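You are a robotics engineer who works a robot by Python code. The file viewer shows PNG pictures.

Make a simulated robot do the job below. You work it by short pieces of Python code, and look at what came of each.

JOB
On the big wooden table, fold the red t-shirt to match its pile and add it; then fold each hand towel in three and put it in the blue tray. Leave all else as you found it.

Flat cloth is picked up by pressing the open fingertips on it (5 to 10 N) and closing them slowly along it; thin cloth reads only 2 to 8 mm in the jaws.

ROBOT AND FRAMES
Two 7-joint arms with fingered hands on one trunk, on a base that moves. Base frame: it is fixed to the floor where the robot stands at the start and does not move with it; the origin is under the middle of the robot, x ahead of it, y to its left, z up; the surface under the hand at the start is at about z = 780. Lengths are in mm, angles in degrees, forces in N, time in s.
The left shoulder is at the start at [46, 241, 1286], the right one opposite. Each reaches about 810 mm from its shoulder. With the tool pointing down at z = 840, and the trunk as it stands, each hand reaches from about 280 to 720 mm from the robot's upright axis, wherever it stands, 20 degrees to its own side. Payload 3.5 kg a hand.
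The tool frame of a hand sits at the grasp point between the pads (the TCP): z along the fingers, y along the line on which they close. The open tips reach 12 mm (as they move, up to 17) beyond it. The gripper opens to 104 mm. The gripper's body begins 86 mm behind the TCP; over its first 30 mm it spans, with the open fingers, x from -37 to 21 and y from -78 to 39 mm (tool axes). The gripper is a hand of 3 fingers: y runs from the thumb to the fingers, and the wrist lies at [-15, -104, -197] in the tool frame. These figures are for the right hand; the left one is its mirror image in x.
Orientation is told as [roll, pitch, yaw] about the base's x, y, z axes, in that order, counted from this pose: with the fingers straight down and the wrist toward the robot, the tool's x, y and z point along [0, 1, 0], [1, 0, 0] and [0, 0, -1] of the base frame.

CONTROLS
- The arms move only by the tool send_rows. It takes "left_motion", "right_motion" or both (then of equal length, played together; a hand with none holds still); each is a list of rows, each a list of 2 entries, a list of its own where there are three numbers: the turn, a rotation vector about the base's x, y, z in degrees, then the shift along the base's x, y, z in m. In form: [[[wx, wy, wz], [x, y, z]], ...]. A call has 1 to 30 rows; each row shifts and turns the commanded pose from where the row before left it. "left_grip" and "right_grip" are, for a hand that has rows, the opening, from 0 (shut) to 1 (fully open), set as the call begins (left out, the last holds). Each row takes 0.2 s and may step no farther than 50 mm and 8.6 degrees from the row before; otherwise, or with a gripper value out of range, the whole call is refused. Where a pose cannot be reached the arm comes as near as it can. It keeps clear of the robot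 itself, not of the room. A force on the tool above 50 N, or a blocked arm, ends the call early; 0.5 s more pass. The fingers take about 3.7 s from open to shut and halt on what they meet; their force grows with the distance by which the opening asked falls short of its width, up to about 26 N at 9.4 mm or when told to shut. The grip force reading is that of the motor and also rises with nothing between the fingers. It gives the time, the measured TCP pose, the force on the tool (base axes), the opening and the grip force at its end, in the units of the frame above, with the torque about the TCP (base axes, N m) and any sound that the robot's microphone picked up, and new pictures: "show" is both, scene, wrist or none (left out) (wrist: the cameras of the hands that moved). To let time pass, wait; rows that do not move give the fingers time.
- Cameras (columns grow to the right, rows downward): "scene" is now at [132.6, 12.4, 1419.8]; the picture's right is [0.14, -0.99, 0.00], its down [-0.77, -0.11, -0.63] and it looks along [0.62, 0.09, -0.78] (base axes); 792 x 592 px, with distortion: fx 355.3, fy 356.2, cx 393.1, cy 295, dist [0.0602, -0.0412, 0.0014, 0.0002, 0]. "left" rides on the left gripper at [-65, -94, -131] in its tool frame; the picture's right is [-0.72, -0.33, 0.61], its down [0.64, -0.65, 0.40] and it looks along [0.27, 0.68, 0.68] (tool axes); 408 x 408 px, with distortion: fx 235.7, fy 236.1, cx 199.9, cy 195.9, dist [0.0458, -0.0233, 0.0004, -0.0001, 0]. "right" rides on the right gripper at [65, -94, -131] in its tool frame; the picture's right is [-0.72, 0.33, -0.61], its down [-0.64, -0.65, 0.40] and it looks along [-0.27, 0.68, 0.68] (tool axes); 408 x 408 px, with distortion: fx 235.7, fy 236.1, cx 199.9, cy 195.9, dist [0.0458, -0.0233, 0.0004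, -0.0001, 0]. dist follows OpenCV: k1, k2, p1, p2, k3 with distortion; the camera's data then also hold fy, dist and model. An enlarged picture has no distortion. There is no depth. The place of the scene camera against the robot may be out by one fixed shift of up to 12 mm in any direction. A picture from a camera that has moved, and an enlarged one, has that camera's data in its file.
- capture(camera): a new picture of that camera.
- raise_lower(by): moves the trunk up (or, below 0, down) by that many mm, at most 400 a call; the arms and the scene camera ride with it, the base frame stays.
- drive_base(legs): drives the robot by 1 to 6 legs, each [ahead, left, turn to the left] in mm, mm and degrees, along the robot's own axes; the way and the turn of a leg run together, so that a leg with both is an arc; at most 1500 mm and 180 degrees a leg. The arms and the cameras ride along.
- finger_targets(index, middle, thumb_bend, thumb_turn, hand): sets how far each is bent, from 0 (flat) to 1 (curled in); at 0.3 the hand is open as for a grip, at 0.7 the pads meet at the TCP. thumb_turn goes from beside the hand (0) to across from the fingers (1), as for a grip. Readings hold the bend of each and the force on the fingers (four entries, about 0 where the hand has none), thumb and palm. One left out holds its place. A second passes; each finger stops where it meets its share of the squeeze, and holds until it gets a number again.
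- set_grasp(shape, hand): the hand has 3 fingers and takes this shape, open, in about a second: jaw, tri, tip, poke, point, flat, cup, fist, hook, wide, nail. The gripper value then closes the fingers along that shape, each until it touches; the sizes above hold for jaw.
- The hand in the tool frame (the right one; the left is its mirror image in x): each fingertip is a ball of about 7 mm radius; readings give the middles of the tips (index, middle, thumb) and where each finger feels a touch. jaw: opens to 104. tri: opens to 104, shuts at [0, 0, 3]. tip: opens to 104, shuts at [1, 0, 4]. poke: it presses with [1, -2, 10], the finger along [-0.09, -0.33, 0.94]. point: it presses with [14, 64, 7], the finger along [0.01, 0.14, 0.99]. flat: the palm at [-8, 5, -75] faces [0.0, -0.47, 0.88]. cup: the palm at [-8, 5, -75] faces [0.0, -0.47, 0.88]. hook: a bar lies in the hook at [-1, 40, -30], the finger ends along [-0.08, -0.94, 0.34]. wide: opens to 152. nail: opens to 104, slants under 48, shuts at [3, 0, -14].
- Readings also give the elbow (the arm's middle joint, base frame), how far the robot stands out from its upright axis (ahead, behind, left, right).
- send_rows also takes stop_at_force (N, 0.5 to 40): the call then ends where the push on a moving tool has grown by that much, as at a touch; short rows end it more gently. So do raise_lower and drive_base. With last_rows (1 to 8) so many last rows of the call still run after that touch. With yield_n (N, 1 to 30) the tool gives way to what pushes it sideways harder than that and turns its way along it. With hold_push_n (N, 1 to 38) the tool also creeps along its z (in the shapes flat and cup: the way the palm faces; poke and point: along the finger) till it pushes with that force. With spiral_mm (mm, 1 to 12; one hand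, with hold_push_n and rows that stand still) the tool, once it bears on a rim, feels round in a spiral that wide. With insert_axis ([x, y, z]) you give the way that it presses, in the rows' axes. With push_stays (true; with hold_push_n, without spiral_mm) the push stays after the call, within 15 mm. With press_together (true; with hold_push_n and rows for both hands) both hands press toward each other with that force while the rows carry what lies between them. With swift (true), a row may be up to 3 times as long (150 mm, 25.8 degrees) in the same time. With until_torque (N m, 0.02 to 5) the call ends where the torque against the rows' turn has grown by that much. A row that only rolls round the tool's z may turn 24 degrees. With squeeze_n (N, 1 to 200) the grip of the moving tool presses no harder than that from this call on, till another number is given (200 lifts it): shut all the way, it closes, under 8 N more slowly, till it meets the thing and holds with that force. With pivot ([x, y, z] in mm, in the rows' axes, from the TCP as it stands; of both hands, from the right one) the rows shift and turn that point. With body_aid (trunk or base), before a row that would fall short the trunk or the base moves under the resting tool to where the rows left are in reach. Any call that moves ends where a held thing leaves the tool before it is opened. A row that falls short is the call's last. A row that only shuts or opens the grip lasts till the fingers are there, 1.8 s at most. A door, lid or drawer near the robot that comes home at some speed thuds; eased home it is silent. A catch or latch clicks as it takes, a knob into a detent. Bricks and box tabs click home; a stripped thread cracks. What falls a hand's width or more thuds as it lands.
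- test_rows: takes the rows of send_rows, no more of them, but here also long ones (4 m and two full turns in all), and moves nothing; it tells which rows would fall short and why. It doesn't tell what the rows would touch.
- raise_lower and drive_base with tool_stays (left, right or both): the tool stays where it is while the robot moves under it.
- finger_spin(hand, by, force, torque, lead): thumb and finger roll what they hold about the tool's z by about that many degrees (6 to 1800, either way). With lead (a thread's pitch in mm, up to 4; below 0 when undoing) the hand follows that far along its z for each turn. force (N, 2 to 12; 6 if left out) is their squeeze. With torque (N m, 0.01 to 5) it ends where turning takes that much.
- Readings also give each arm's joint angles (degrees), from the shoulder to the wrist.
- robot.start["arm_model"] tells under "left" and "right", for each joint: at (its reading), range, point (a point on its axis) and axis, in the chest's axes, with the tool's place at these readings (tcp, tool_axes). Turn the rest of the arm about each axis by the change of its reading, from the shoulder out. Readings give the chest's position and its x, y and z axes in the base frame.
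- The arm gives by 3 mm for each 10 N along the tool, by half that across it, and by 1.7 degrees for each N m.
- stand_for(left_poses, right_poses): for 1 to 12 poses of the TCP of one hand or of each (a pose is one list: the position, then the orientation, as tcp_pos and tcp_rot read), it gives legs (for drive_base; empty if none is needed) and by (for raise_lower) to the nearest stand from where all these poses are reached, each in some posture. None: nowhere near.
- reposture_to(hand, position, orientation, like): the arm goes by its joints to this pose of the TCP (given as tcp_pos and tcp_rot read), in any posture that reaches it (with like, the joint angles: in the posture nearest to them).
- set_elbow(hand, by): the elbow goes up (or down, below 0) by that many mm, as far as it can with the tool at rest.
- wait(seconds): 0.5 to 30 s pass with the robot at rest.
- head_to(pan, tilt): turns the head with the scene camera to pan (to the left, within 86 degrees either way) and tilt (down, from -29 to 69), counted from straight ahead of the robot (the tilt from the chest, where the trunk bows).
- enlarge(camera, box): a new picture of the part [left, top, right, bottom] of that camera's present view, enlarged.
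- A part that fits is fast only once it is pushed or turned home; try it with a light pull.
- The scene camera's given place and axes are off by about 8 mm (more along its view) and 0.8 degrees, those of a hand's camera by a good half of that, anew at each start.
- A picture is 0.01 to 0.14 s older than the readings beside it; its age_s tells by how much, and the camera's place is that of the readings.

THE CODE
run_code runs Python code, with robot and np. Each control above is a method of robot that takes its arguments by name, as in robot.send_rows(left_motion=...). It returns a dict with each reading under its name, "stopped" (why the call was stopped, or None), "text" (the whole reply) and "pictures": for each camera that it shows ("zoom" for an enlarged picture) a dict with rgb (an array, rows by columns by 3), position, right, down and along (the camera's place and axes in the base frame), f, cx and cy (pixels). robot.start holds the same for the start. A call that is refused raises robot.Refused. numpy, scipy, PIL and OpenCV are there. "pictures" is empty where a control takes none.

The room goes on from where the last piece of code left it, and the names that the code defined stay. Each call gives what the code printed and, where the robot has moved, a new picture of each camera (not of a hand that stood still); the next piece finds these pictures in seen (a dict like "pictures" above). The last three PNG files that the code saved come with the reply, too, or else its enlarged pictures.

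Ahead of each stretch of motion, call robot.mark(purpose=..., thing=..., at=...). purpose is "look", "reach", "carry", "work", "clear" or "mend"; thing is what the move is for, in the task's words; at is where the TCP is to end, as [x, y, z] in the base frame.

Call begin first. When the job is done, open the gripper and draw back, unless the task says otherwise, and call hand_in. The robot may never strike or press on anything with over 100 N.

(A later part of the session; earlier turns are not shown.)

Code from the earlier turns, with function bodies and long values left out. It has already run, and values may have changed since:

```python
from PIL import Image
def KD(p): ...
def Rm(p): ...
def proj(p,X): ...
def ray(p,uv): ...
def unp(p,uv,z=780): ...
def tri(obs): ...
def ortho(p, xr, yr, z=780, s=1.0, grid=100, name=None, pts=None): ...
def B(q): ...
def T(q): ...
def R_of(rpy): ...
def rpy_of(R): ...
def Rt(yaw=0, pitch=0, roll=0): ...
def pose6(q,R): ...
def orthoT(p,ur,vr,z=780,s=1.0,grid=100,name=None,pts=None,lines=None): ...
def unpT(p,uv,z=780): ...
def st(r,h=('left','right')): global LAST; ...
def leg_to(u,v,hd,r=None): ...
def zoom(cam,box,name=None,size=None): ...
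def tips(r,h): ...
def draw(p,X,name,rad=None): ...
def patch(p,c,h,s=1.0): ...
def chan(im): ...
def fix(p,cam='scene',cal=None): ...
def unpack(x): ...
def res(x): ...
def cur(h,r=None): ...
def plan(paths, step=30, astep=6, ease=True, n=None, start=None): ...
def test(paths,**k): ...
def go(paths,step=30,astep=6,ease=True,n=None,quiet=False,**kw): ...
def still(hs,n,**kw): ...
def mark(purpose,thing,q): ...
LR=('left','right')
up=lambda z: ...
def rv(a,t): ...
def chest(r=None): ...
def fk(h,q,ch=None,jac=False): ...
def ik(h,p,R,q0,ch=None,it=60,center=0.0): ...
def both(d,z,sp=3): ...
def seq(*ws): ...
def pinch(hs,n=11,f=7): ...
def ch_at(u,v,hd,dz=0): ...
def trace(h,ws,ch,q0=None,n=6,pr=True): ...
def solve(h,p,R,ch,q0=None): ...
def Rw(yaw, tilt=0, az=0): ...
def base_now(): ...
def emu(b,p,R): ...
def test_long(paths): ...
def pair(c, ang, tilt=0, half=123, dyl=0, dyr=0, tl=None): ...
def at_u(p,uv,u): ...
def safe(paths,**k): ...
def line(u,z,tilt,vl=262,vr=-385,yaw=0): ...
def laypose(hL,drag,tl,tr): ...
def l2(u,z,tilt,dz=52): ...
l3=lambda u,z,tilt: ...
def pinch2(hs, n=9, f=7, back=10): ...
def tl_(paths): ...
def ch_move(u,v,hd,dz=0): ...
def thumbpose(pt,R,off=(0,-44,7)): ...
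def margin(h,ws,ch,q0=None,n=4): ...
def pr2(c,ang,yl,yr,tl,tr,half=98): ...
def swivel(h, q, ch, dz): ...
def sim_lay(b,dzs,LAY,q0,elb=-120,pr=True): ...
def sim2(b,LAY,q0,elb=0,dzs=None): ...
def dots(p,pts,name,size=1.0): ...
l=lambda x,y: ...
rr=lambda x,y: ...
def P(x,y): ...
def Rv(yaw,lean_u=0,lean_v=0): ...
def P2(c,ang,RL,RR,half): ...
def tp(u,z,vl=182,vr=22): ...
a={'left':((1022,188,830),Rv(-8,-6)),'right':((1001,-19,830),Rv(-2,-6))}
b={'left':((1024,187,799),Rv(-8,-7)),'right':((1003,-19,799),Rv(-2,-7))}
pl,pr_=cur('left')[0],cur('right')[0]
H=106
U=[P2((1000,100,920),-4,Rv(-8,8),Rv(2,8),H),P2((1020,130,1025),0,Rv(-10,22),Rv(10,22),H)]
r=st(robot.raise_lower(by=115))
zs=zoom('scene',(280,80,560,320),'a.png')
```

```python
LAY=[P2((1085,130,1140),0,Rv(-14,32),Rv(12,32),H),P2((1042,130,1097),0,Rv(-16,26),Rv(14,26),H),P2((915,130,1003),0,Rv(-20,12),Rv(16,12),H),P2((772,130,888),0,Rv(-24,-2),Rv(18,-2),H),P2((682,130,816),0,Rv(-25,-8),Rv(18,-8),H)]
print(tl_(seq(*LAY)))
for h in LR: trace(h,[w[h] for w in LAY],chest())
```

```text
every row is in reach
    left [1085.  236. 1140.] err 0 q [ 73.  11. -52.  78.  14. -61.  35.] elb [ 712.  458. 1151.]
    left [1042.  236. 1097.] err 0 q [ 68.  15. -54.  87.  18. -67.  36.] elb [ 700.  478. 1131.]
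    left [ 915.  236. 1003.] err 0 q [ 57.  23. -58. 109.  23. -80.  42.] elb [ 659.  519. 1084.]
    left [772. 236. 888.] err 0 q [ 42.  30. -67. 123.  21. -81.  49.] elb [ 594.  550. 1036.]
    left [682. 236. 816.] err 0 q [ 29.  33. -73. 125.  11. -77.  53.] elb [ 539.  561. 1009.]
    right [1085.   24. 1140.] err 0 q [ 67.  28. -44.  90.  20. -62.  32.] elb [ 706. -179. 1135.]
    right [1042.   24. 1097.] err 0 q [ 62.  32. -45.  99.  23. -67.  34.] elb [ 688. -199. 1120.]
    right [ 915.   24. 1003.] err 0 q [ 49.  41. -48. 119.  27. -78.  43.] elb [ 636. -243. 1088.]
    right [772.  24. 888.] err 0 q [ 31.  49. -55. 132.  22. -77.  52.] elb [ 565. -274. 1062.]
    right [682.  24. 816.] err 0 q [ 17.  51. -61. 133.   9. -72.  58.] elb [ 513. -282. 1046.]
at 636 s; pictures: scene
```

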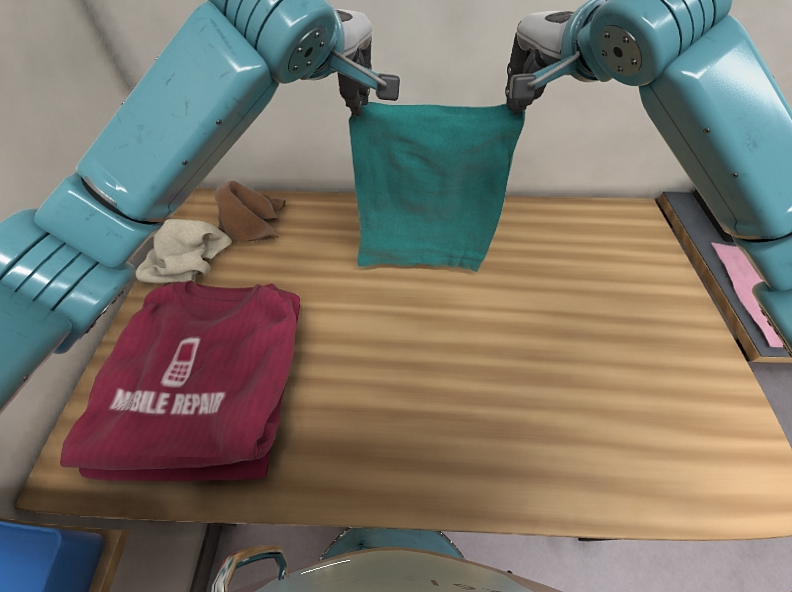

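```python
r=st(robot.set_elbow(hand='left',by=75),['left'])
LAY=[P2((1062,130,1140),0,Rv(-14,30),Rv(12,30),H),P2((1020,130,1097),0,Rv(-16,24),Rv(14,24),H),P2((890,130,1003),0,Rv(-20,10),Rv(16,10),H),P2((745,130,888),0,Rv(-24,-4),Rv(18,-4),H),P2((650,130,816),0,Rv(-25,-12),Rv(18,-12),H)]
print(tl_(seq(*LAY)))
q,e=trace('left',[w['left'] for w in LAY],chest()); elb=fk('left',q)[2][3]
assert elb[2]>1045
mark('work','teal hand towel',(650,130,816))
r=safe(seq(*LAY),step=24,astep=4)
zs=zoom('scene',(260,240,600,500),'a.png')
o1=orthoT(fix(zs),(600,1020),(-60,320),z=785,s=2,grid=50,name='o.png')
```

```text
t 636.8 stopped None base [337.3, 256.7, 15.8] T [387. 172.] chest [367.5, 264.0, 1252.2]
  left T [1020.2  235.7 1139.4] rpyT [  4.  -21.7 -10.9] F [-0.3  0.4 -0.6] w 0.0 gf 26.1 ff [0.0, 0.1, 0.0, 0.0, 0.1, 0.1] 
     q [87.9, 20.4, -73.3, 90.3, 32.8, -72.1, 56.1] elb [ 716.  505. 1221.]
every row is in reach
    left [1062.  236. 1140.] err 0 q [ 86.  19. -74.  84.  25. -61.  53.] elb [ 717.  498. 1210.]
    left [1020.  236. 1097.] err 0 q [ 82.  22. -74.  92.  28. -66.  52.] elb [ 708.  514. 1190.]
    left [ 890.  236. 1003.] err 0 q [ 72.  30. -76. 114.  31. -76.  58.] elb [ 678.  550. 1146.]
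    left [745. 236. 888.] err 0 q [ 56.  34. -84. 126.  25. -78.  64.] elb [ 628.  569. 1083.]
    left [650. 236. 816.] err 0 q [ 41.  36. -88. 128.  15. -77.  67.] elb [ 576.  572. 1039.]
Traceback (most recent call last):
  File "code163", line 5, in <module>
    assert elb[2]>1045
           ^^^^^^^^^^^
AssertionError
at 637 s; pictures: scene
```

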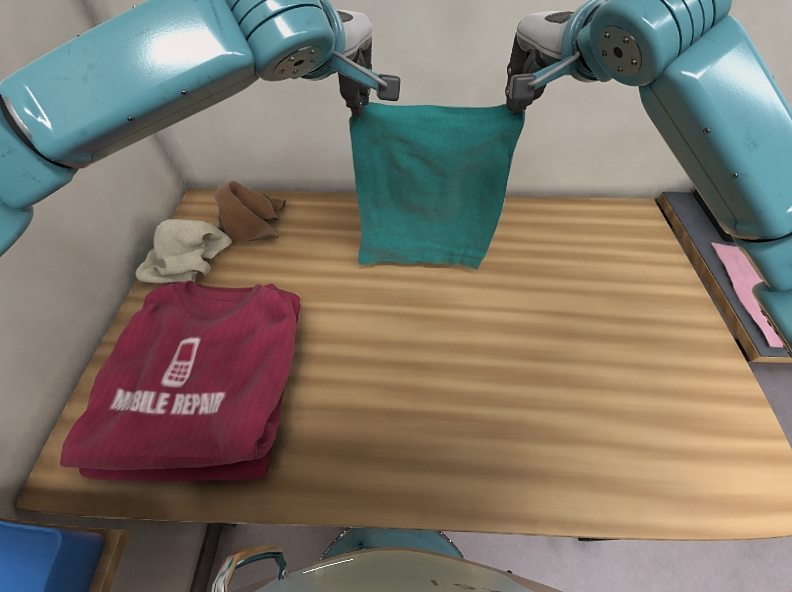

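```python
mark('work','teal hand towel',(650,130,816))
r=safe(seq(*LAY),step=24,astep=4)
zs=zoom('scene',(260,240,600,500),'a.png')
o1=orthoT(fix(zs),(600,1020),(-60,320),z=785,s=2,grid=50,name='o.png')
```

```text
t 643.1 stopped None base [337.3, 256.7, 15.8] T [387. 172.] chest [367.9, 264.0, 1251.8]
  left T [650.  235.4 816.8] rpyT [ -4.9  11.  -25.3] F [ 1.  -0.3  0.5] w 0.0 gf 26.5 ff [0.0, 0.0, 0.0, 0.1, 0.0, 0.1] 
     q [49.9, 35.0, -97.3, 127.8, 16.7, -75.3, 74.0] elb [ 604.  570. 1060.]
  right T [649.6  23.5 816. ] rpyT [ 3.6 11.5 18.2] F [ 1.2  0.8 -0.8] w 0.0 gf 25.7 ff [0.0, 0.0, 0.0, 0.0, 0.0, 0.0] 
     q [9.5, 49.5, -56.1, 136.1, 10.5, -75.2, 54.9] elb [ 488. -280. 1038.]
at 643 s; pictures: scene, right, left, a.png, o.png
```

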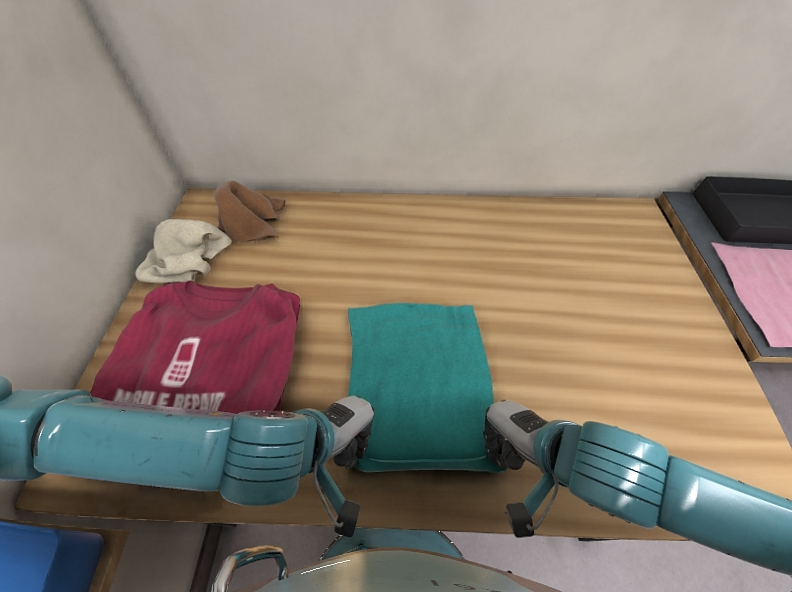

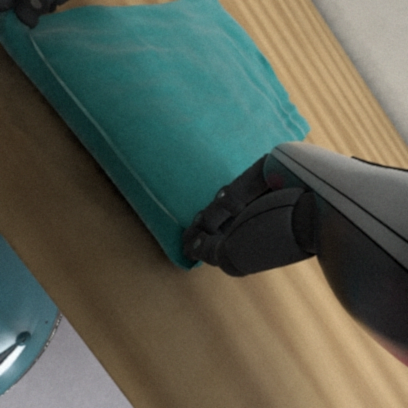

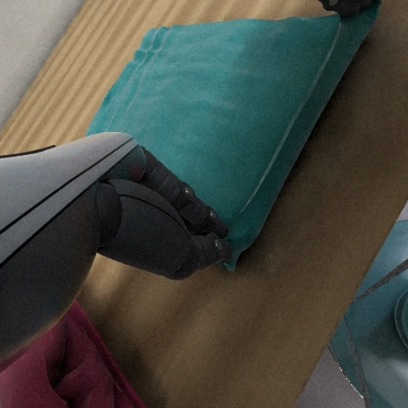

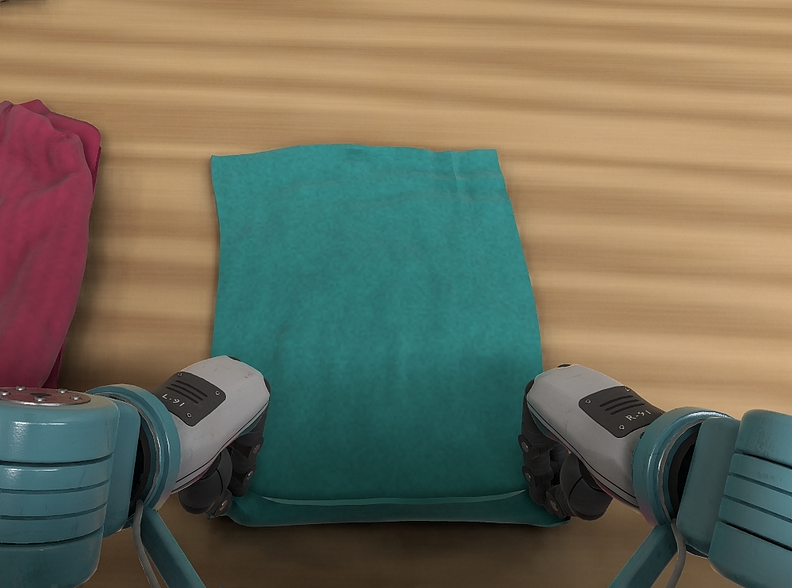

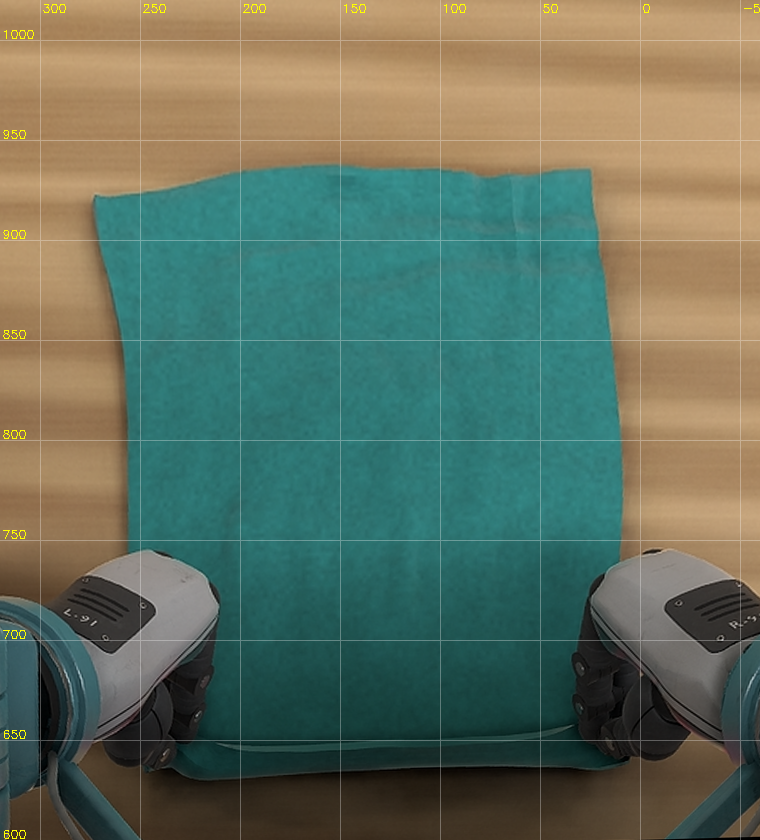

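```python
F1=[P2((664,131,862),0,Rv(-20,-10),Rv(15,-10),H),P2((715,132,886),0,Rv(-14,-8),Rv(10,-8),H),P2((768,133,858),0,Rv(-8,-8),Rv(6,-8),H),P2((792,134,813),0,Rv(-5,-8),Rv(4,-8),H)]
mark('work','teal hand towel',(792,134,813))
r=safe(seq(*F1),step=17,astep=4)
zs=zoom('scene',(290,260,570,470),'a.png')
o1=orthoT(fix(zs),(660,980),(-30,310),z=790,s=2.4,grid=50,name='o.png')
```

```text
t 646.5 stopped None base [337.3, 256.7, 15.8] T [387. 172.] chest [367.6, 264.1, 1252.4]
  left T [792.3 240.4 813.2] rpyT [-1.   7.9 -5.5] F [0.4 0.7 0.6] w 0.0 gf 25.9 ff [0.1, 0.0, 0.0, 0.0, 0.0, 0.1] 
     q [54.5, 26.5, -87.6, 105.6, 22.2, -76.0, 77.7] elb [ 638.  531. 1067.]
  right T [792.2  28.8 812.6] rpyT [0.6 8.  4.2] F [ 0.3 -0.2 -0.4] w 0.0 gf 25.6 ff [0.1, 0.0, 0.1, 0.1, 0.0, 0.0] 
     q [24.5, 36.0, -51.6, 115.0, 14.0, -79.0, 55.3] elb [ 556. -222. 1014.]
at 646 s; pictures: scene, right, left, a.png, o.png
```

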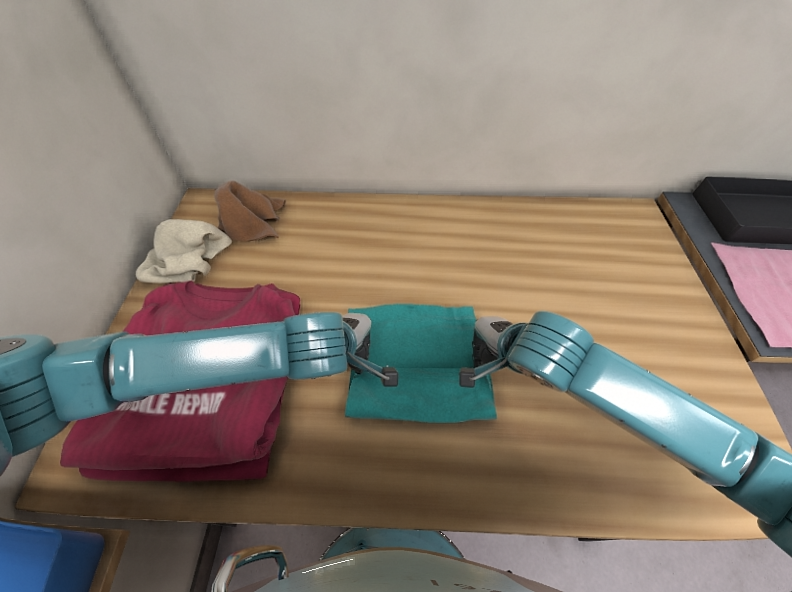

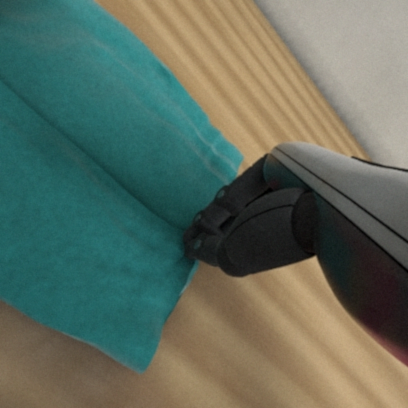

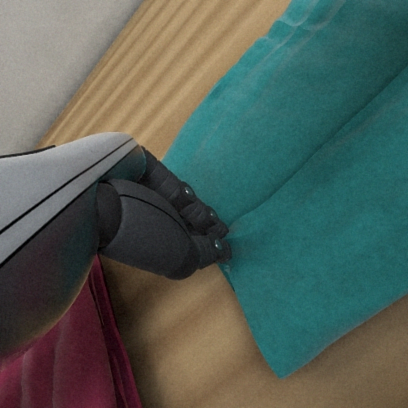

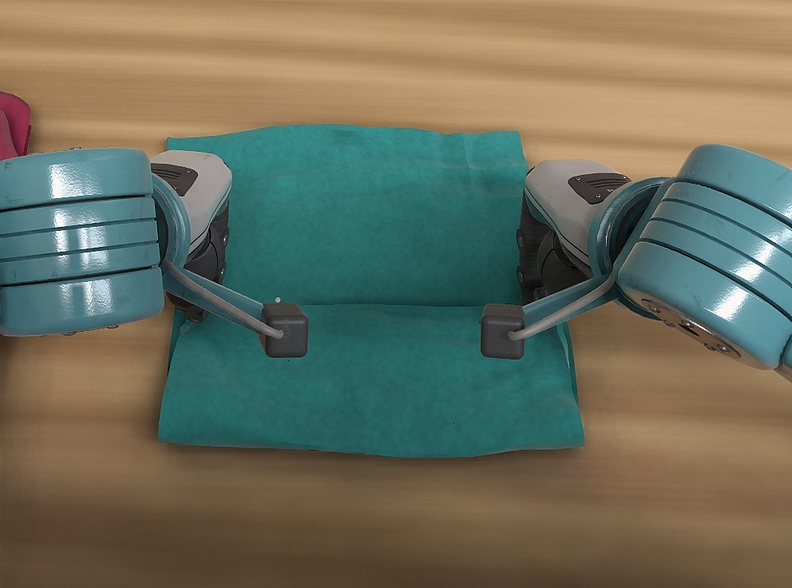

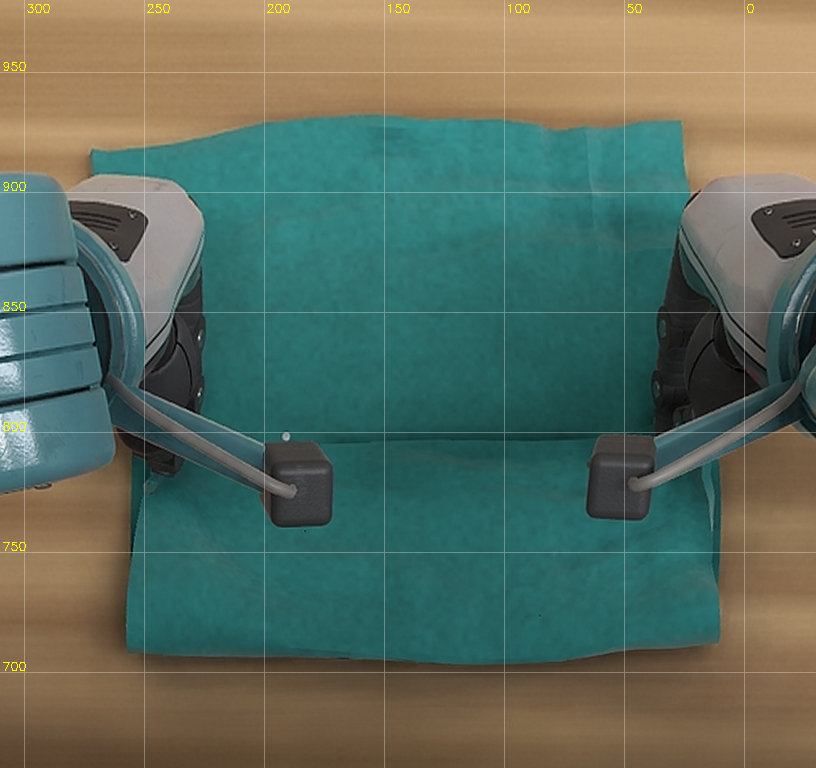

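```python
r=safe(seq(P2((806,134,812),0,Rv(-5,-6),Rv(4,-6),H)),step=7)
mark('clear','teal hand towel',(830,140,850))
r=still(LR,3,left_grip=.3,right_grip=.3)
a=P2((815,136,845),0,Rv(-3,-6),Rv(4,-6),H)
b={'left':((914,254,838),Rv(4,-6)),'right':((924,43,838),Rv(4,-6))}
mark('reach','teal hand towel',(924,148,798))
r=safe(seq(a,b),step=20,astep=4)
zs=zoom('scene',(290,260,570,470),'a.png')
o1=orthoT(fix(zs),(660,980),(-30,310),z=786,s=2.4,grid=50,name='o.png')
```

```text
t 647.5 stopped None base [337.3, 256.7, 15.8] T [387. 172.] chest [367.5, 264.0, 1252.4]
  left T [805.6 240.3 811.5] rpyT [-0.3  6.  -4.9] F [0.2 0.3 0.5] w 0.0 gf 26.1 ff [0.1, 0.0, 0.0, 0.0, 0.1, 0.0] 
     q [54.6, 25.6, -87.6, 103.5, 20.3, -75.4, 77.8] elb [ 640.  527. 1066.]
  right T [805.8  28.1 812.7] rpyT [0.5 5.7 4.2] F [ 0.1 -0.3 -0.5] w 0.0 gf 26.0 ff [0.1, 0.1, 0.1, 0.0, 0.0, 0.0] 
     q [24.9, 35.7, -51.4, 113.5, 12.4, -76.8, 55.0] elb [ 557. -220. 1013.]
t 649.2 stopped None base [337.3, 256.7, 15.8] T [387. 172.] chest [367.5, 264.0, 1252.4]
  left T [805.7 240.3 811.5] rpyT [-0.3  6.  -4.9] F [0.1 0.4 0.4] w 31.0 gf 0.2 ff [0.1, 0.0, 0.1, 0.0, 0.0, 0.0] 
     q [54.6, 25.5, -87.6, 103.5, 20.3, -75.5, 77.7] elb [ 640.  526. 1066.]
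  right T [805.7  28.  812.7] rpyT [0.5 5.7 4.2] F [ 0.1 -0.2 -0.4] w 28.2 gf 0.0 ff [0.1, 0.0, 0.0, 0.1, 0.0, 0.0] 
     q [24.9, 35.7, -51.4, 113.6, 12.4, -76.8, 55.0] elb [ 557. -221. 1013.]
t 651.5 stopped None base [337.3, 256.7, 15.8] T [387. 172.] chest [367.5, 264.0, 1251.9]
  left T [914.3 253.8 838.7] rpyT [0.2 5.7 4. ] F [-0.3  0.5  0.1] w 31.0 gf 0.1 ff [0.0, 0.1, 0.1, 0.0, 0.0, 0.1] 
     q [62.2, 18.3, -81.6, 82.3, 29.5, -71.7, 71.7] elb [ 675.  492. 1092.]
  right T [924.   42.5 837.9] rpyT [0.5 6.3 3.7] F [ 0.7  0.3 -0.3] w 28.2 gf 0.0 ff [0.0, 0.0, 0.1, 0.0, 0.0, 0.1] 
     q [41.0, 24.3, -48.3, 89.3, 21.3, -74.1, 43.3] elb [ 633. -164. 1031.]
at 651 s; pictures: scene, right, left, a.png, o.png
```

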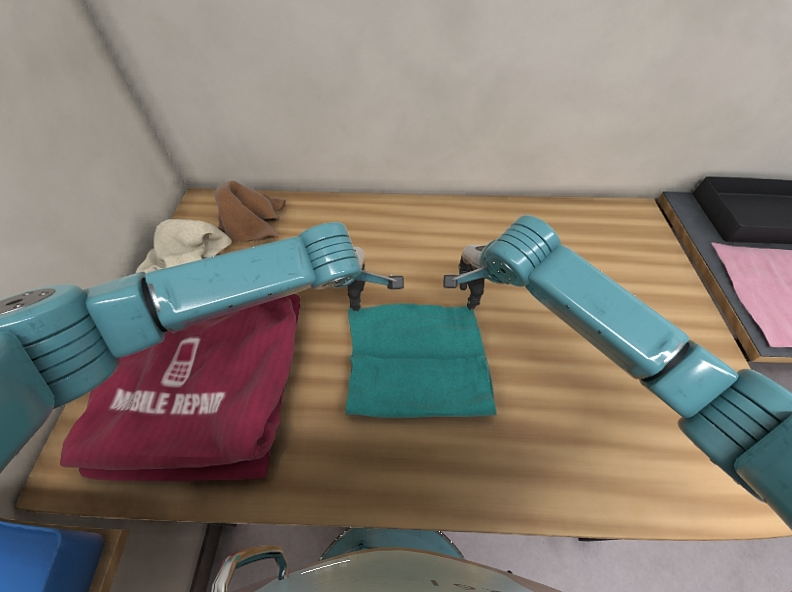

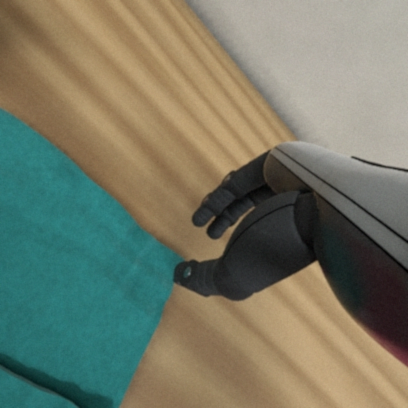

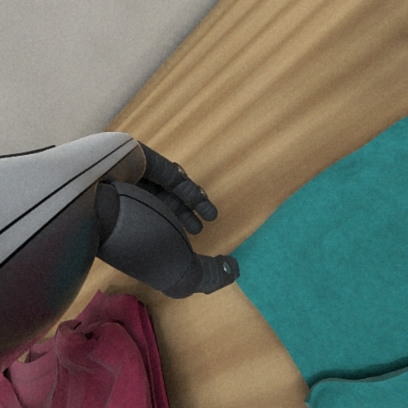

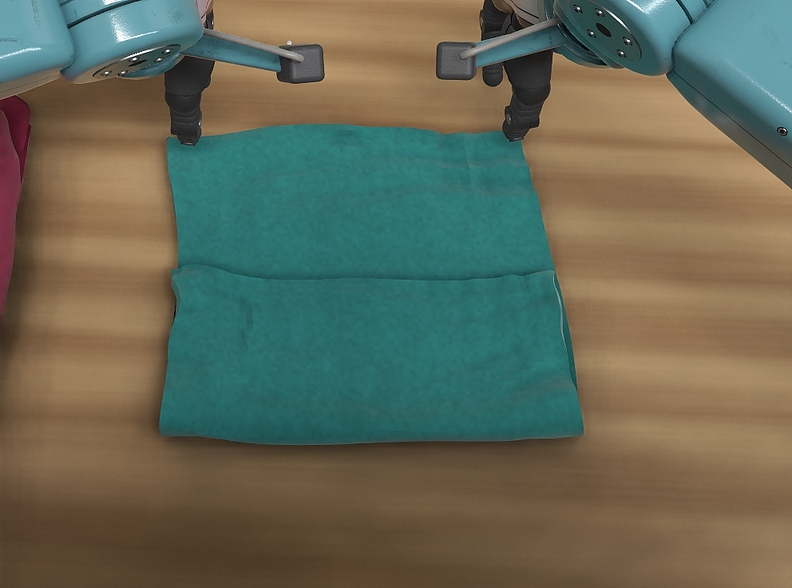

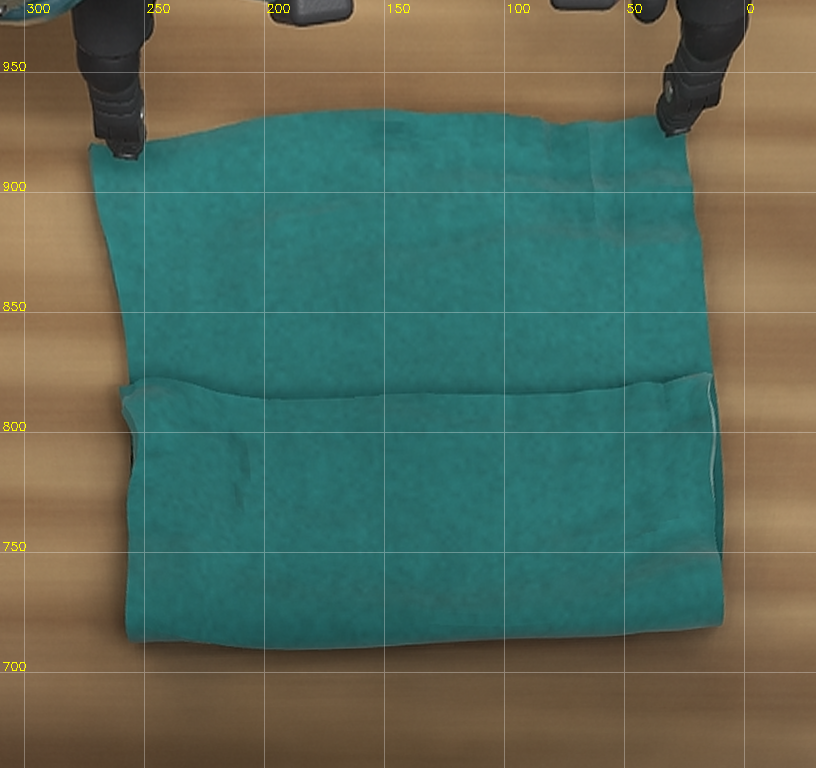

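```python
b={'left':((920,254,799),Rv(4,-7)),'right':((930,43,799),Rv(4,-7))}
r=safe(seq(b),step=16,astep=4)
r=pinch2(LR,n=8,f=7,back=5)
pl,pr_=cur('left')[0],cur('right')[0]; H=np.linalg.norm(pl-pr_)/2; print(H)
mark('work','teal hand towel',(742,134,825))
r=safe({'left':[(pl+[-14,-2,55],Rv(0,0))],'right':[(pr_+[-14,-2,55],Rv(4,0))]},step=18)
F2=[P2((835,140,897),1.5,Rv(-8,10),Rv(8,10),H),P2((770,135,870),1.5,Rv(-14,22),Rv(14,22),H),P2((742,134,826),1.5,Rv(-16,30),Rv(16,30),H)]
print(tl_(seq(*F2)))
for h in LR: trace(h,[w[h] for w in F2],chest())
```

```text
t 652.8 stopped None base [337.3, 256.7, 15.8] T [387. 172.] chest [367.5, 264.0, 1253.0]
  left T [919.8 254.2 798. ] rpyT [0.6 7.3 4.1] F [0.3 0.3 0.1] w 31.0 gf 0.1 ff [0.1, 0.0, 0.0, 0.0, 0.0, 0.0] 
     q [59.6, 14.7, -82.2, 72.3, 28.9, -65.7, 69.3] elb [ 671.  472. 1080.]
  right T [930.4  43.2 798.3] rpyT [0.5 6.8 4.2] F [ 0.1 -0.3 -0.3] w 28.2 gf 0.2 ff [0.1, 0.1, 0.0, 0.0, 0.0, 0.0] 
     q [40.7, 22.3, -50.6, 80.6, 20.6, -66.6, 42.4] elb [ 633. -154. 1027.]
t 654.1 stopped None base [337.4, 256.7, 15.8] T [387. 172.] chest [366.5, 263.7, 1253.1]
t 656.2 stopped None base [337.3, 256.7, 15.8] T [387. 172.] chest [366.4, 263.9, 1253.0]
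  left T [913.6 253.1 793.5] rpyT [0.5 7.2 4.1] F [-0.5  1.4  8.6] w 0.0 gf 26.5 ff [0.0, 0.0, 0.0, 0.0, 0.0, 0.1] 
     q [58.7, 14.9, -82.3, 73.1, 27.8, -65.7, 70.1] elb [ 668.  474. 1076.]
  right T [925.1  43.7 792.8] rpyT [0.6 6.4 4.2] F [1.1 0.4 6.4] w 0.0 gf 0.1 ff [0.5, 0.0, 0.0, 0.0, 0.0, 0.0] 
     q [39.6, 22.4, -50.6, 81.1, 19.6, -65.9, 42.9] elb [ 628. -155. 1024.]
[[[-7.1, -0.9, 2.0], [8.8, 2.0, 3.8], [0.0, -0.6, 1.5]], [[5.9, 5.7, 4.8], [-10.5, 0.2, 3.8], [-1.4, -11.0, 3.3]]]
104.87900171149607
t 657.9 stopped None base [337.3, 256.7, 15.8] T [387. 172.] chest [367.4, 264.1, 1252.9]
  left T [899.4 251.9 845.5] rpyT [ 0.1 -0.1 -0.1] F [0.7 0.3 0.1] w 0.0 gf 25.7 ff [0.0, 0.1, 0.0, 0.0, 0.0, 0.0] 
     q [59.3, 22.0, -81.9, 91.5, 21.0, -71.8, 73.7] elb [ 662.  509. 1084.]
  right T [909.8  40.7 843.1] rpyT [-0.1  0.4  3.9] F [ 0.3  0.7 -0.5] w 0.0 gf 11.8 ff [0.1, 0.0, 0.1, 0.0, 0.1, 0.0] 
     q [36.5, 27.5, -49.1, 97.6, 14.5, -72.6, 47.7] elb [ 613. -181. 1023.]
  !! right off by 5.0 []
every row is in reach
    left [832. 245. 897.] err 0 q [ 54.  30. -82. 117.   7. -82.  75.] elb [ 634.  547. 1073.]
    left [767. 240. 870.] err 0 q [ 39.  33. -88. 124. -23. -81.  75.] elb [ 574.  558. 1028.]
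    left [739. 239. 826.] err 0 q [ 25.  32. -87. 117. -45. -72.  78.] elb [514. 554. 997.]
    right [838.  35. 897.] err 0 q [ 27.  38. -50. 125.   3. -78.  54.] elb [ 563. -231. 1024.]
    right [773.  30. 870.] err 0 q [  8.  45. -54. 132. -25. -65.  61.] elb [ 485. -261. 1021.]
    right [745.  29. 826.] err 0 q [ -3.  43. -55. 123. -51. -54.  73.] elb [ 437. -255. 1014.]
at 658 s; pictures: scene, right, left
```

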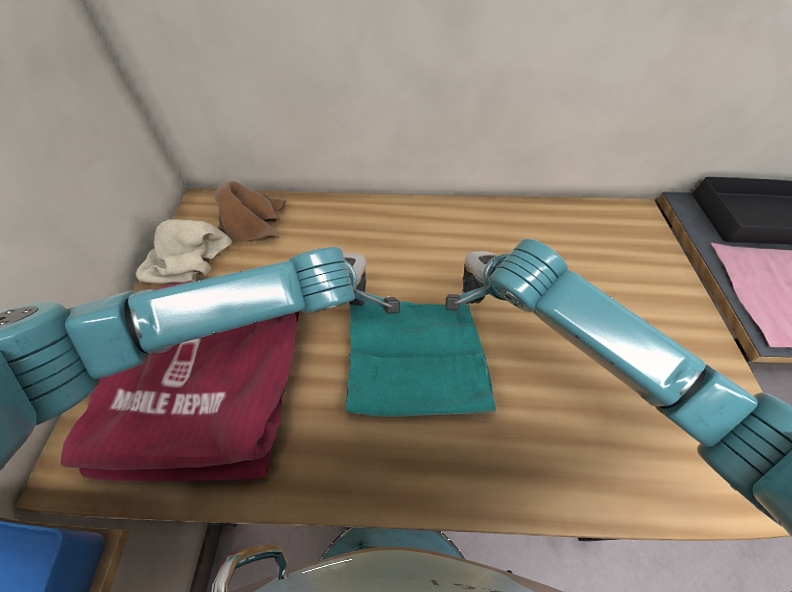

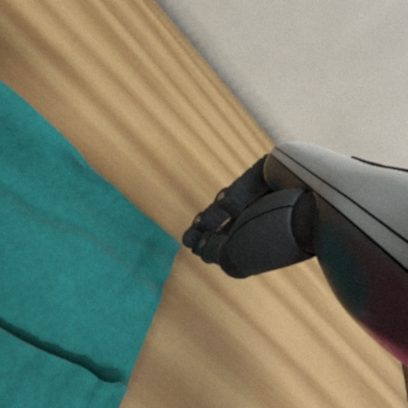

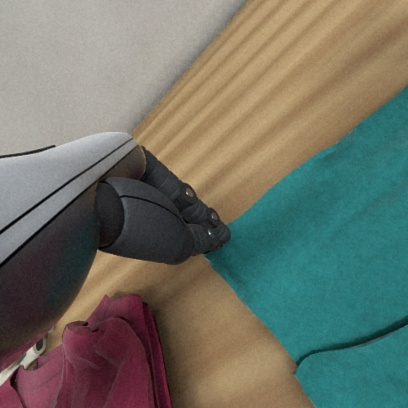

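```python
mark('mend','teal hand towel',(913,148,798))
a={'left':((906,250,835),Rv(-86,4)),'right':((916,45,835),Rv(92,4))}
b={'left':((907,250,798),Rv(-86,3)),'right':((917,45,798),Rv(92,3))}
F2=[P2((835,140,897),1.5,Rv(-88,15),Rv(92,15),90),P2((770,135,872),1.5,Rv(-88,30),Rv(92,30),90),P2((738,134,826),1.5,Rv(-88,42),Rv(92,42),90)]
print(tl_(seq(a,b,*F2)))
for h in LR: trace(h,[w[h] for w in [a,b]+F2],chest())
r=safe(seq(a),step=20,astep=7.5,left_grip=.32,right_grip=.32)
zs=zoom('scene',(290,260,570,470),'a.png')
o1=orthoT(fix(zs),(660,980),(-30,310),z=786,s=2.4,grid=50,name='o.png')
```

```text
every row is in reach
    left [906 250 835] err 0 q [ 68.  22. -86.  64. 101. -48. -62.] elb [ 684.  510. 1120.]
    left [907 250 798] err 0 q [ 62.  17. -79.  54.  99. -50. -69.] elb [ 677.  486. 1093.]
    left [833. 230. 897.] err 0 q [ 64.  35. -81. 103.  68. -47. -31.] elb [ 650.  574. 1120.]
    left [768. 225. 872.] err 0 q [ 46.  40. -79. 122.  27. -47. -15.] elb [ 588.  594. 1068.]
    left [736. 224. 826.] err 0 q [ 26.  40. -76. 121.  -3. -40. -13.] elb [ 518.  589. 1021.]
    right [916  45 835] err 0 q [ 56.  29. -61.  65.  90. -63. -72.] elb [ 676. -182. 1087.]
    right [917  45 798] err 0 q [ 54.  24. -59.  55.  90. -63. -79.] elb [ 676. -159. 1074.]
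    right [837.  50. 897.] err 0 q [ 47.  47. -58. 107.  73. -56. -48.] elb [ 618. -262. 1093.]
    right [772.  45. 872.] err 0 q [ 29.  56. -58. 126.  41. -43. -36.] elb [ 548. -298. 1082.]
    right [740.  44. 826.] err 0 q [  8.  53. -54. 125.  10. -31. -31.] elb [ 485. -294. 1053.]
t 661.3 stopped None base [337.3, 256.7, 15.8] T [387. 172.] chest [367.5, 264.0, 1252.5]
  left T [906.1 250.3 835. ] rpyT [  4.2  -0.3 -85.9] F [-0.   0.4  0.6] w 32.5 gf 0.1 ff [0.0, 0.0, 0.0, 0.1, 0.0, 0.0] 
     q [70.2, 22.2, -89.8, 64.1, 104.4, -45.3, -62.4] elb [ 687.  512. 1128.]
  right T [916.   44.6 836.1] rpyT [-3.8  0.2 92. ] F [-0.3 -0.1 -0.5] w 33.2 gf 0.0 ff [0.1, 0.0, 0.1, 0.0, 0.0, 0.0] 
     q [55.3, 28.4, -58.7, 64.7, 88.5, -64.6, -72.0] elb [ 675. -180. 1084.]
at 661 s; pictures: scene, right, left, a.png, o.png
```

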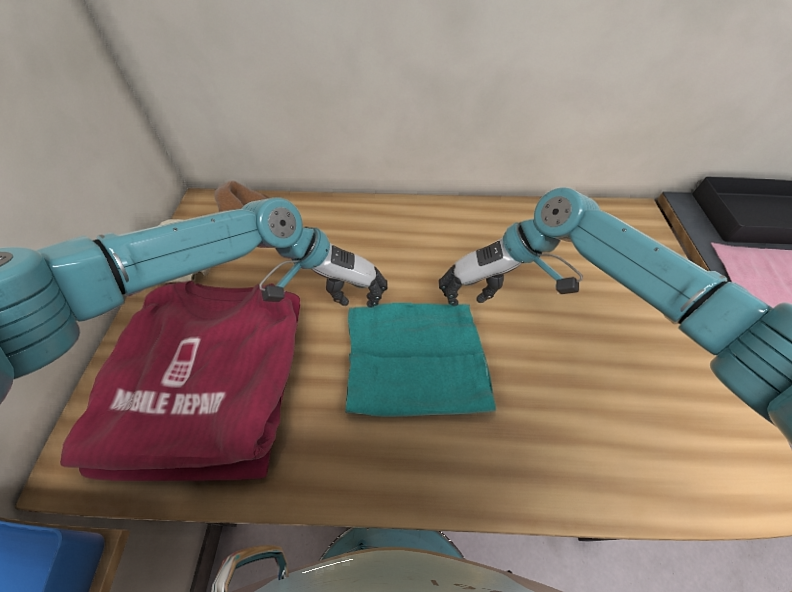

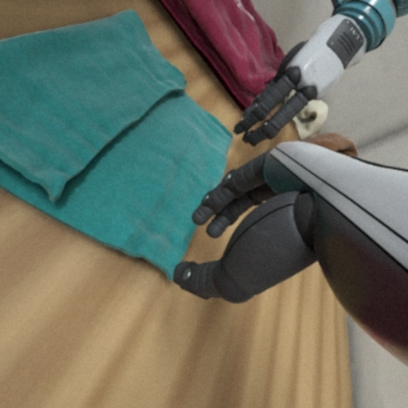

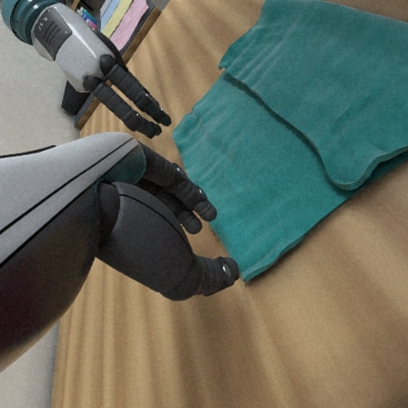

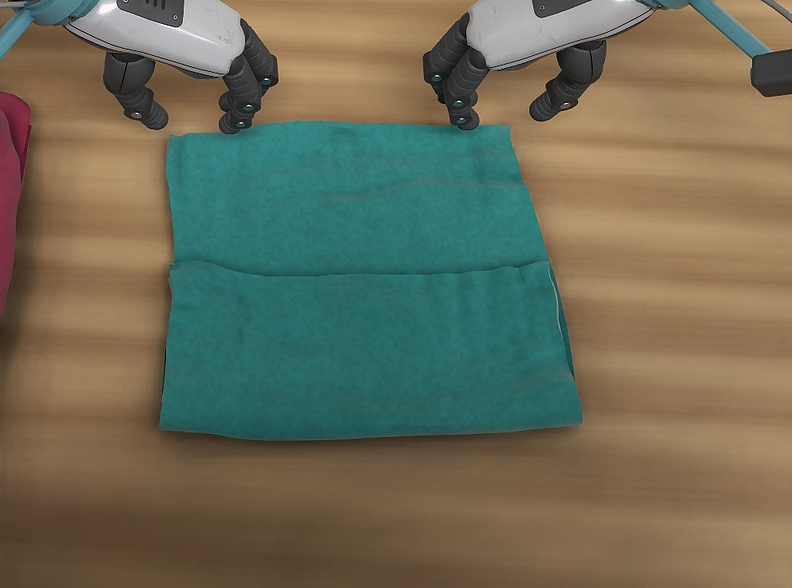

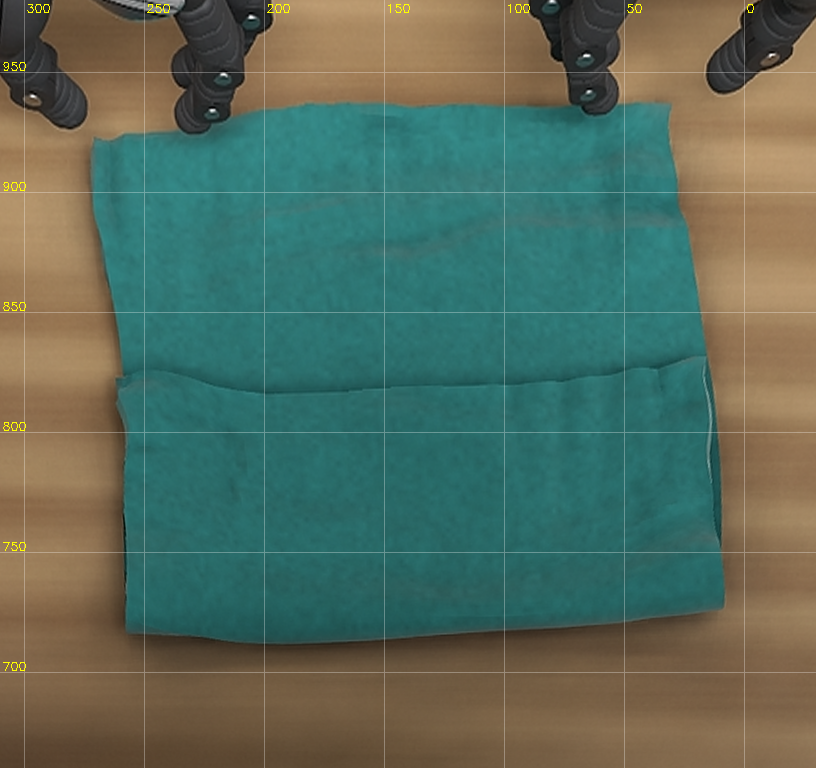

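```python
b={'left':((909,248,798),Rv(-86,2)),'right':((922,53,798),Rv(93,2))}
r=safe(seq(b),step=16,astep=4)
r=pinch2(LR,n=9,f=7,back=-15)
pl,pr_=cur('left')[0],cur('right')[0]; H=np.linalg.norm(pl-pr_)/2; print(H)
mark('work','teal hand towel',(742,134,825))
r=safe({'left':[(pl+[-14,-3,58],Rv(-86,10))],'right':[(pr_+[-14,-3,58],Rv(93,10))]},step=18)
zs=zoom('scene',(290,240,570,450),'a.png')
```

```text
t 662.4 stopped None base [337.3, 256.7, 15.8] T [387. 172.] chest [367.5, 264.1, 1252.5]
  left T [908.6 248.2 798. ] rpyT [  1.6  -0.1 -86. ] F [0.5 0.2 0.4] w 32.5 gf 0.1 ff [0.1, 0.0, 0.1, 0.0, 0.0, 0.1] 
     q [65.9, 15.9, -86.7, 50.7, 107.6, -48.5, -71.3] elb [ 687.  479. 1106.]
  right T [921.8  53.5 797.3] rpyT [-2.2  0.  93. ] F [ 0.5 -0.8 -0.2] w 33.2 gf 0.1 ff [0.1, 0.0, 0.0, 0.0, 0.0, 0.0] 
     q [55.4, 21.0, -58.3, 49.9, 89.8, -64.6, -81.5] elb [ 683. -143. 1076.]
t 663.7 stopped None base [337.3, 256.7, 15.8] T [387. 172.] chest [366.3, 263.8, 1252.6]
t 666.0 stopped None base [337.4, 256.7, 15.8] T [387. 172.] chest [366.8, 263.9, 1252.5]
  left T [909.6 231.9 794.4] rpyT [  1.7  -0.3 -86. ] F [-0.  -0.6  4.9] w 0.0 gf 26.3 ff [0.0, 0.0, 0.1, 0.1, 0.0, 0.1] 
     q [65.4, 12.9, -86.2, 47.6, 107.0, -48.3, -71.6] elb [ 688.  463. 1103.]
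  right T [921.7  70.2 794. ] rpyT [-2.3 -0.2 92.9] F [0.8 0.6 6.2] w 0.0 gf 25.5 ff [0.1, 0.1, 0.1, 0.1, 0.1, 0.0] 
     q [55.4, 18.8, -58.4, 48.5, 88.9, -63.5, -81.0] elb [ 685. -131. 1074.]
[[[-5.3, 1.1, 2.6], [11.1, 3.3, 2.0], [1.5, -10.3, 1.9]], [[6.8, 5.3, 3.7], [-12.0, 2.1, 2.2], [1.1, -10.0, 3.8]]]
81.07485738501175
t 667.9 stopped None base [337.3, 256.7, 15.8] T [387. 172.] chest [367.6, 264.1, 1252.5]
  left T [895.8 230.  849.5] rpyT [ 10.1  -0.5 -85.8] F [ 0.4 -0.2 -0.6] w 0.0 gf 3.1 ff [0.0, 0.1, 0.0, 0.0, 0.0, 0.1] 
     q [71.3, 25.1, -91.9, 76.3, 92.0, -38.6, -49.5] elb [ 684.  526. 1133.]
  right T [907.3  64.6 848.2] rpyT [-9.7  0.8 93.1] F [ 0.7  0.2 -1. ] w 0.0 gf 25.7 ff [0.0, 0.1, 0.1, 0.0, 0.1, 0.0] 
     q [52.8, 30.9, -58.6, 76.3, 81.8, -60.5, -66.0] elb [ 663. -193. 1078.]
  !! right off by 4.6 []
at 668 s; pictures: scene, right, left, a.png
```

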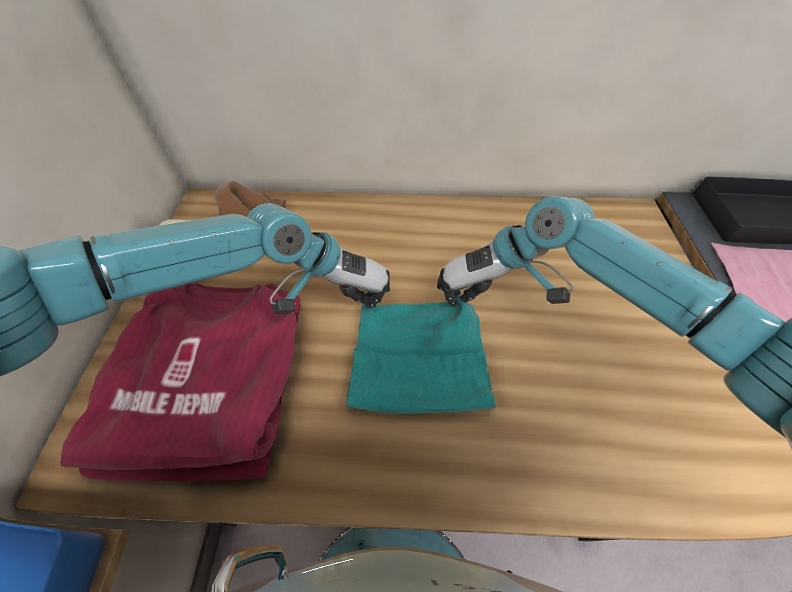

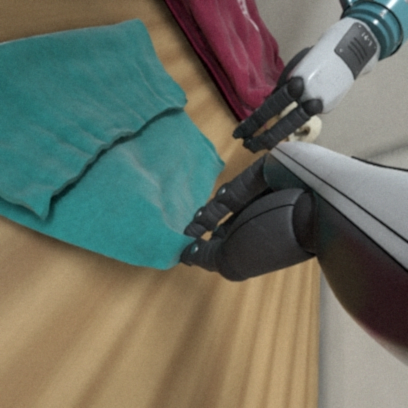

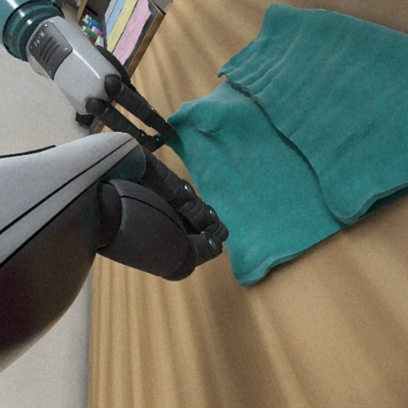

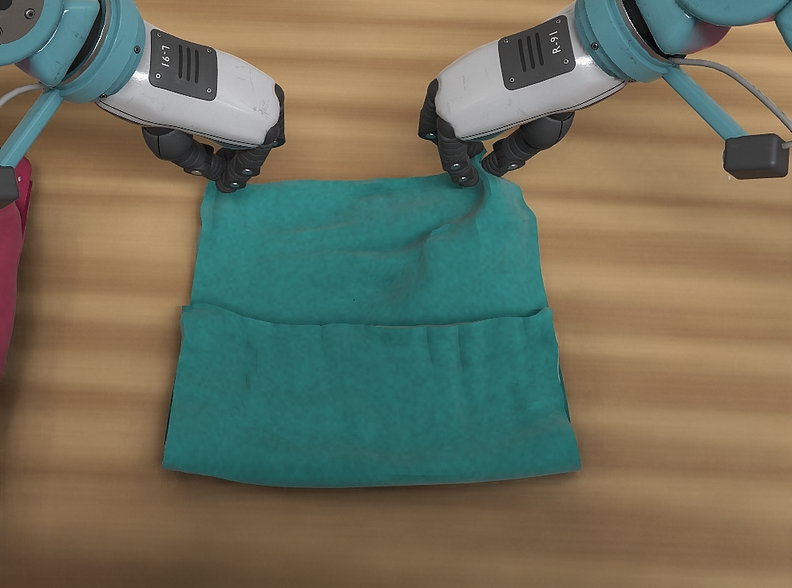

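```python
L_=fix(seen['left'],'left')
o1=orthoT(L_,(820,960),(150,290),z=787,s=4,grid=20); o2=orthoT(fix(zs),(820,960),(150,290),z=787,s=4,grid=20)
Image.fromarray(np.hstack([o1,o2])).save('o.png')
```

```text
at 668 s; pictures: o.png
```

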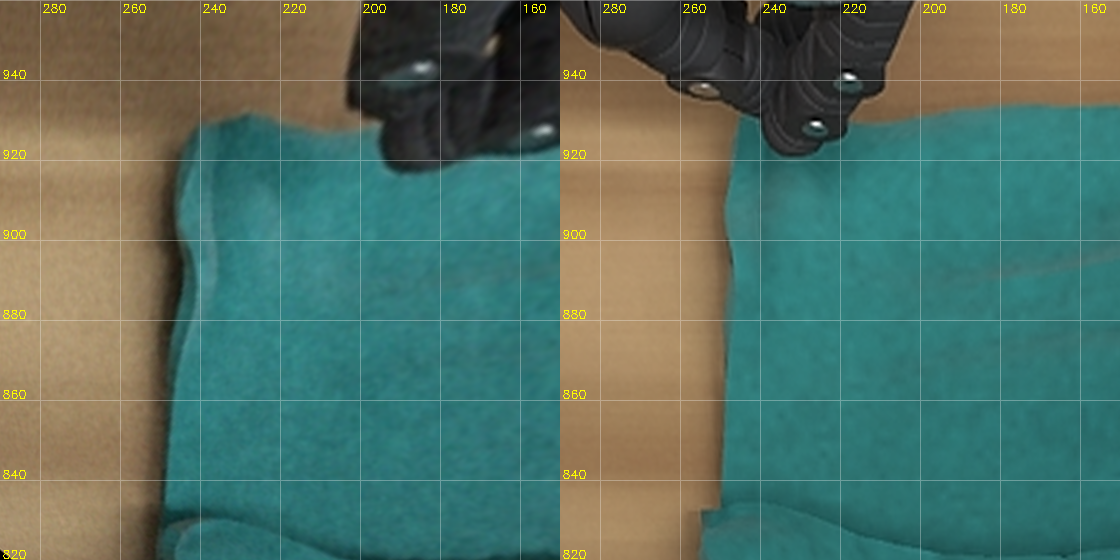

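```python
mark('mend','teal hand towel',(911,212,798))
r=safe({'left':[((908,214,825),Rv(-88,3)),((911,212,798),Rv(-88,2))]},step=9,astep=3,left_grip=.45)
print(r['left_gripper_width'])
r=pinch(['left'],n=10,f=8)
pl=cur('left')[0]
r=safe({'left':[(pl+[-12,2,58],Rv(-87,10))]},step=18)
zs=zoom('scene',(290,240,570,450),'a.png')
```

```text
t 670.1 stopped None base [337.3, 256.7, 15.8] T [387. 172.] chest [367.5, 264.0, 1252.5]
  left T [910.5 211.8 798.5] rpyT [  1.8   0.1 -88.2] F [0.5 0.3 0.3] w 47.1 gf 0.1 ff [0.1, 0.0, 0.0, 0.0, 0.1, 0.0] 
     q [65.5, 9.2, -84.5, 44.6, 105.1, -50.4, -72.4] elb [ 691.  444. 1103.]
47.1
t 671.4 stopped None base [337.3, 256.7, 15.8] T [387. 172.] chest [366.9, 264.1, 1252.6]
  left T [911.1 210.7 795. ] rpyT [  1.8  -0.2 -88.3] F [-1.   2.2  8.5] w 46.5 gf 0.0 ff [0.0, 0.0, 0.1, 0.0, 0.0, 0.0] 
     q [65.0, 8.2, -83.8, 42.5, 105.5, -50.6, -74.1] elb [ 690.  439. 1101.]
t 675.9 stopped None base [337.3, 256.7, 15.8] T [387. 172.] chest [367.0, 263.9, 1252.5]
  left T [910.6 208.4 794.5] rpyT [  1.9  -0.5 -88.3] F [ 0.6 -3.2  6.8] w 6.2 gf 26.0 ff [0.0, 0.1, 0.1, 0.1, 0.0, 0.0] 
     q [64.8, 8.1, -83.4, 42.4, 105.5, -50.5, -74.3] elb [ 690.  438. 1100.]
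t 677.3 stopped None base [337.3, 256.7, 15.8] T [387. 172.] chest [367.5, 264.1, 1252.5]
  left T [898.8 214.1 848.3] rpyT [ 10.1   0.  -87. ] F [ 0.3 -0.5 -0.5] w 5.9 gf 25.8 ff [0.1, 0.1, 0.0, 0.0, 0.0, 0.0] 
     q [70.0, 21.9, -89.4, 73.4, 90.3, -40.9, -50.2] elb [ 688.  509. 1127.]
  !! left off by 5.6 []
at 677 s; pictures: scene, left, a.png
```

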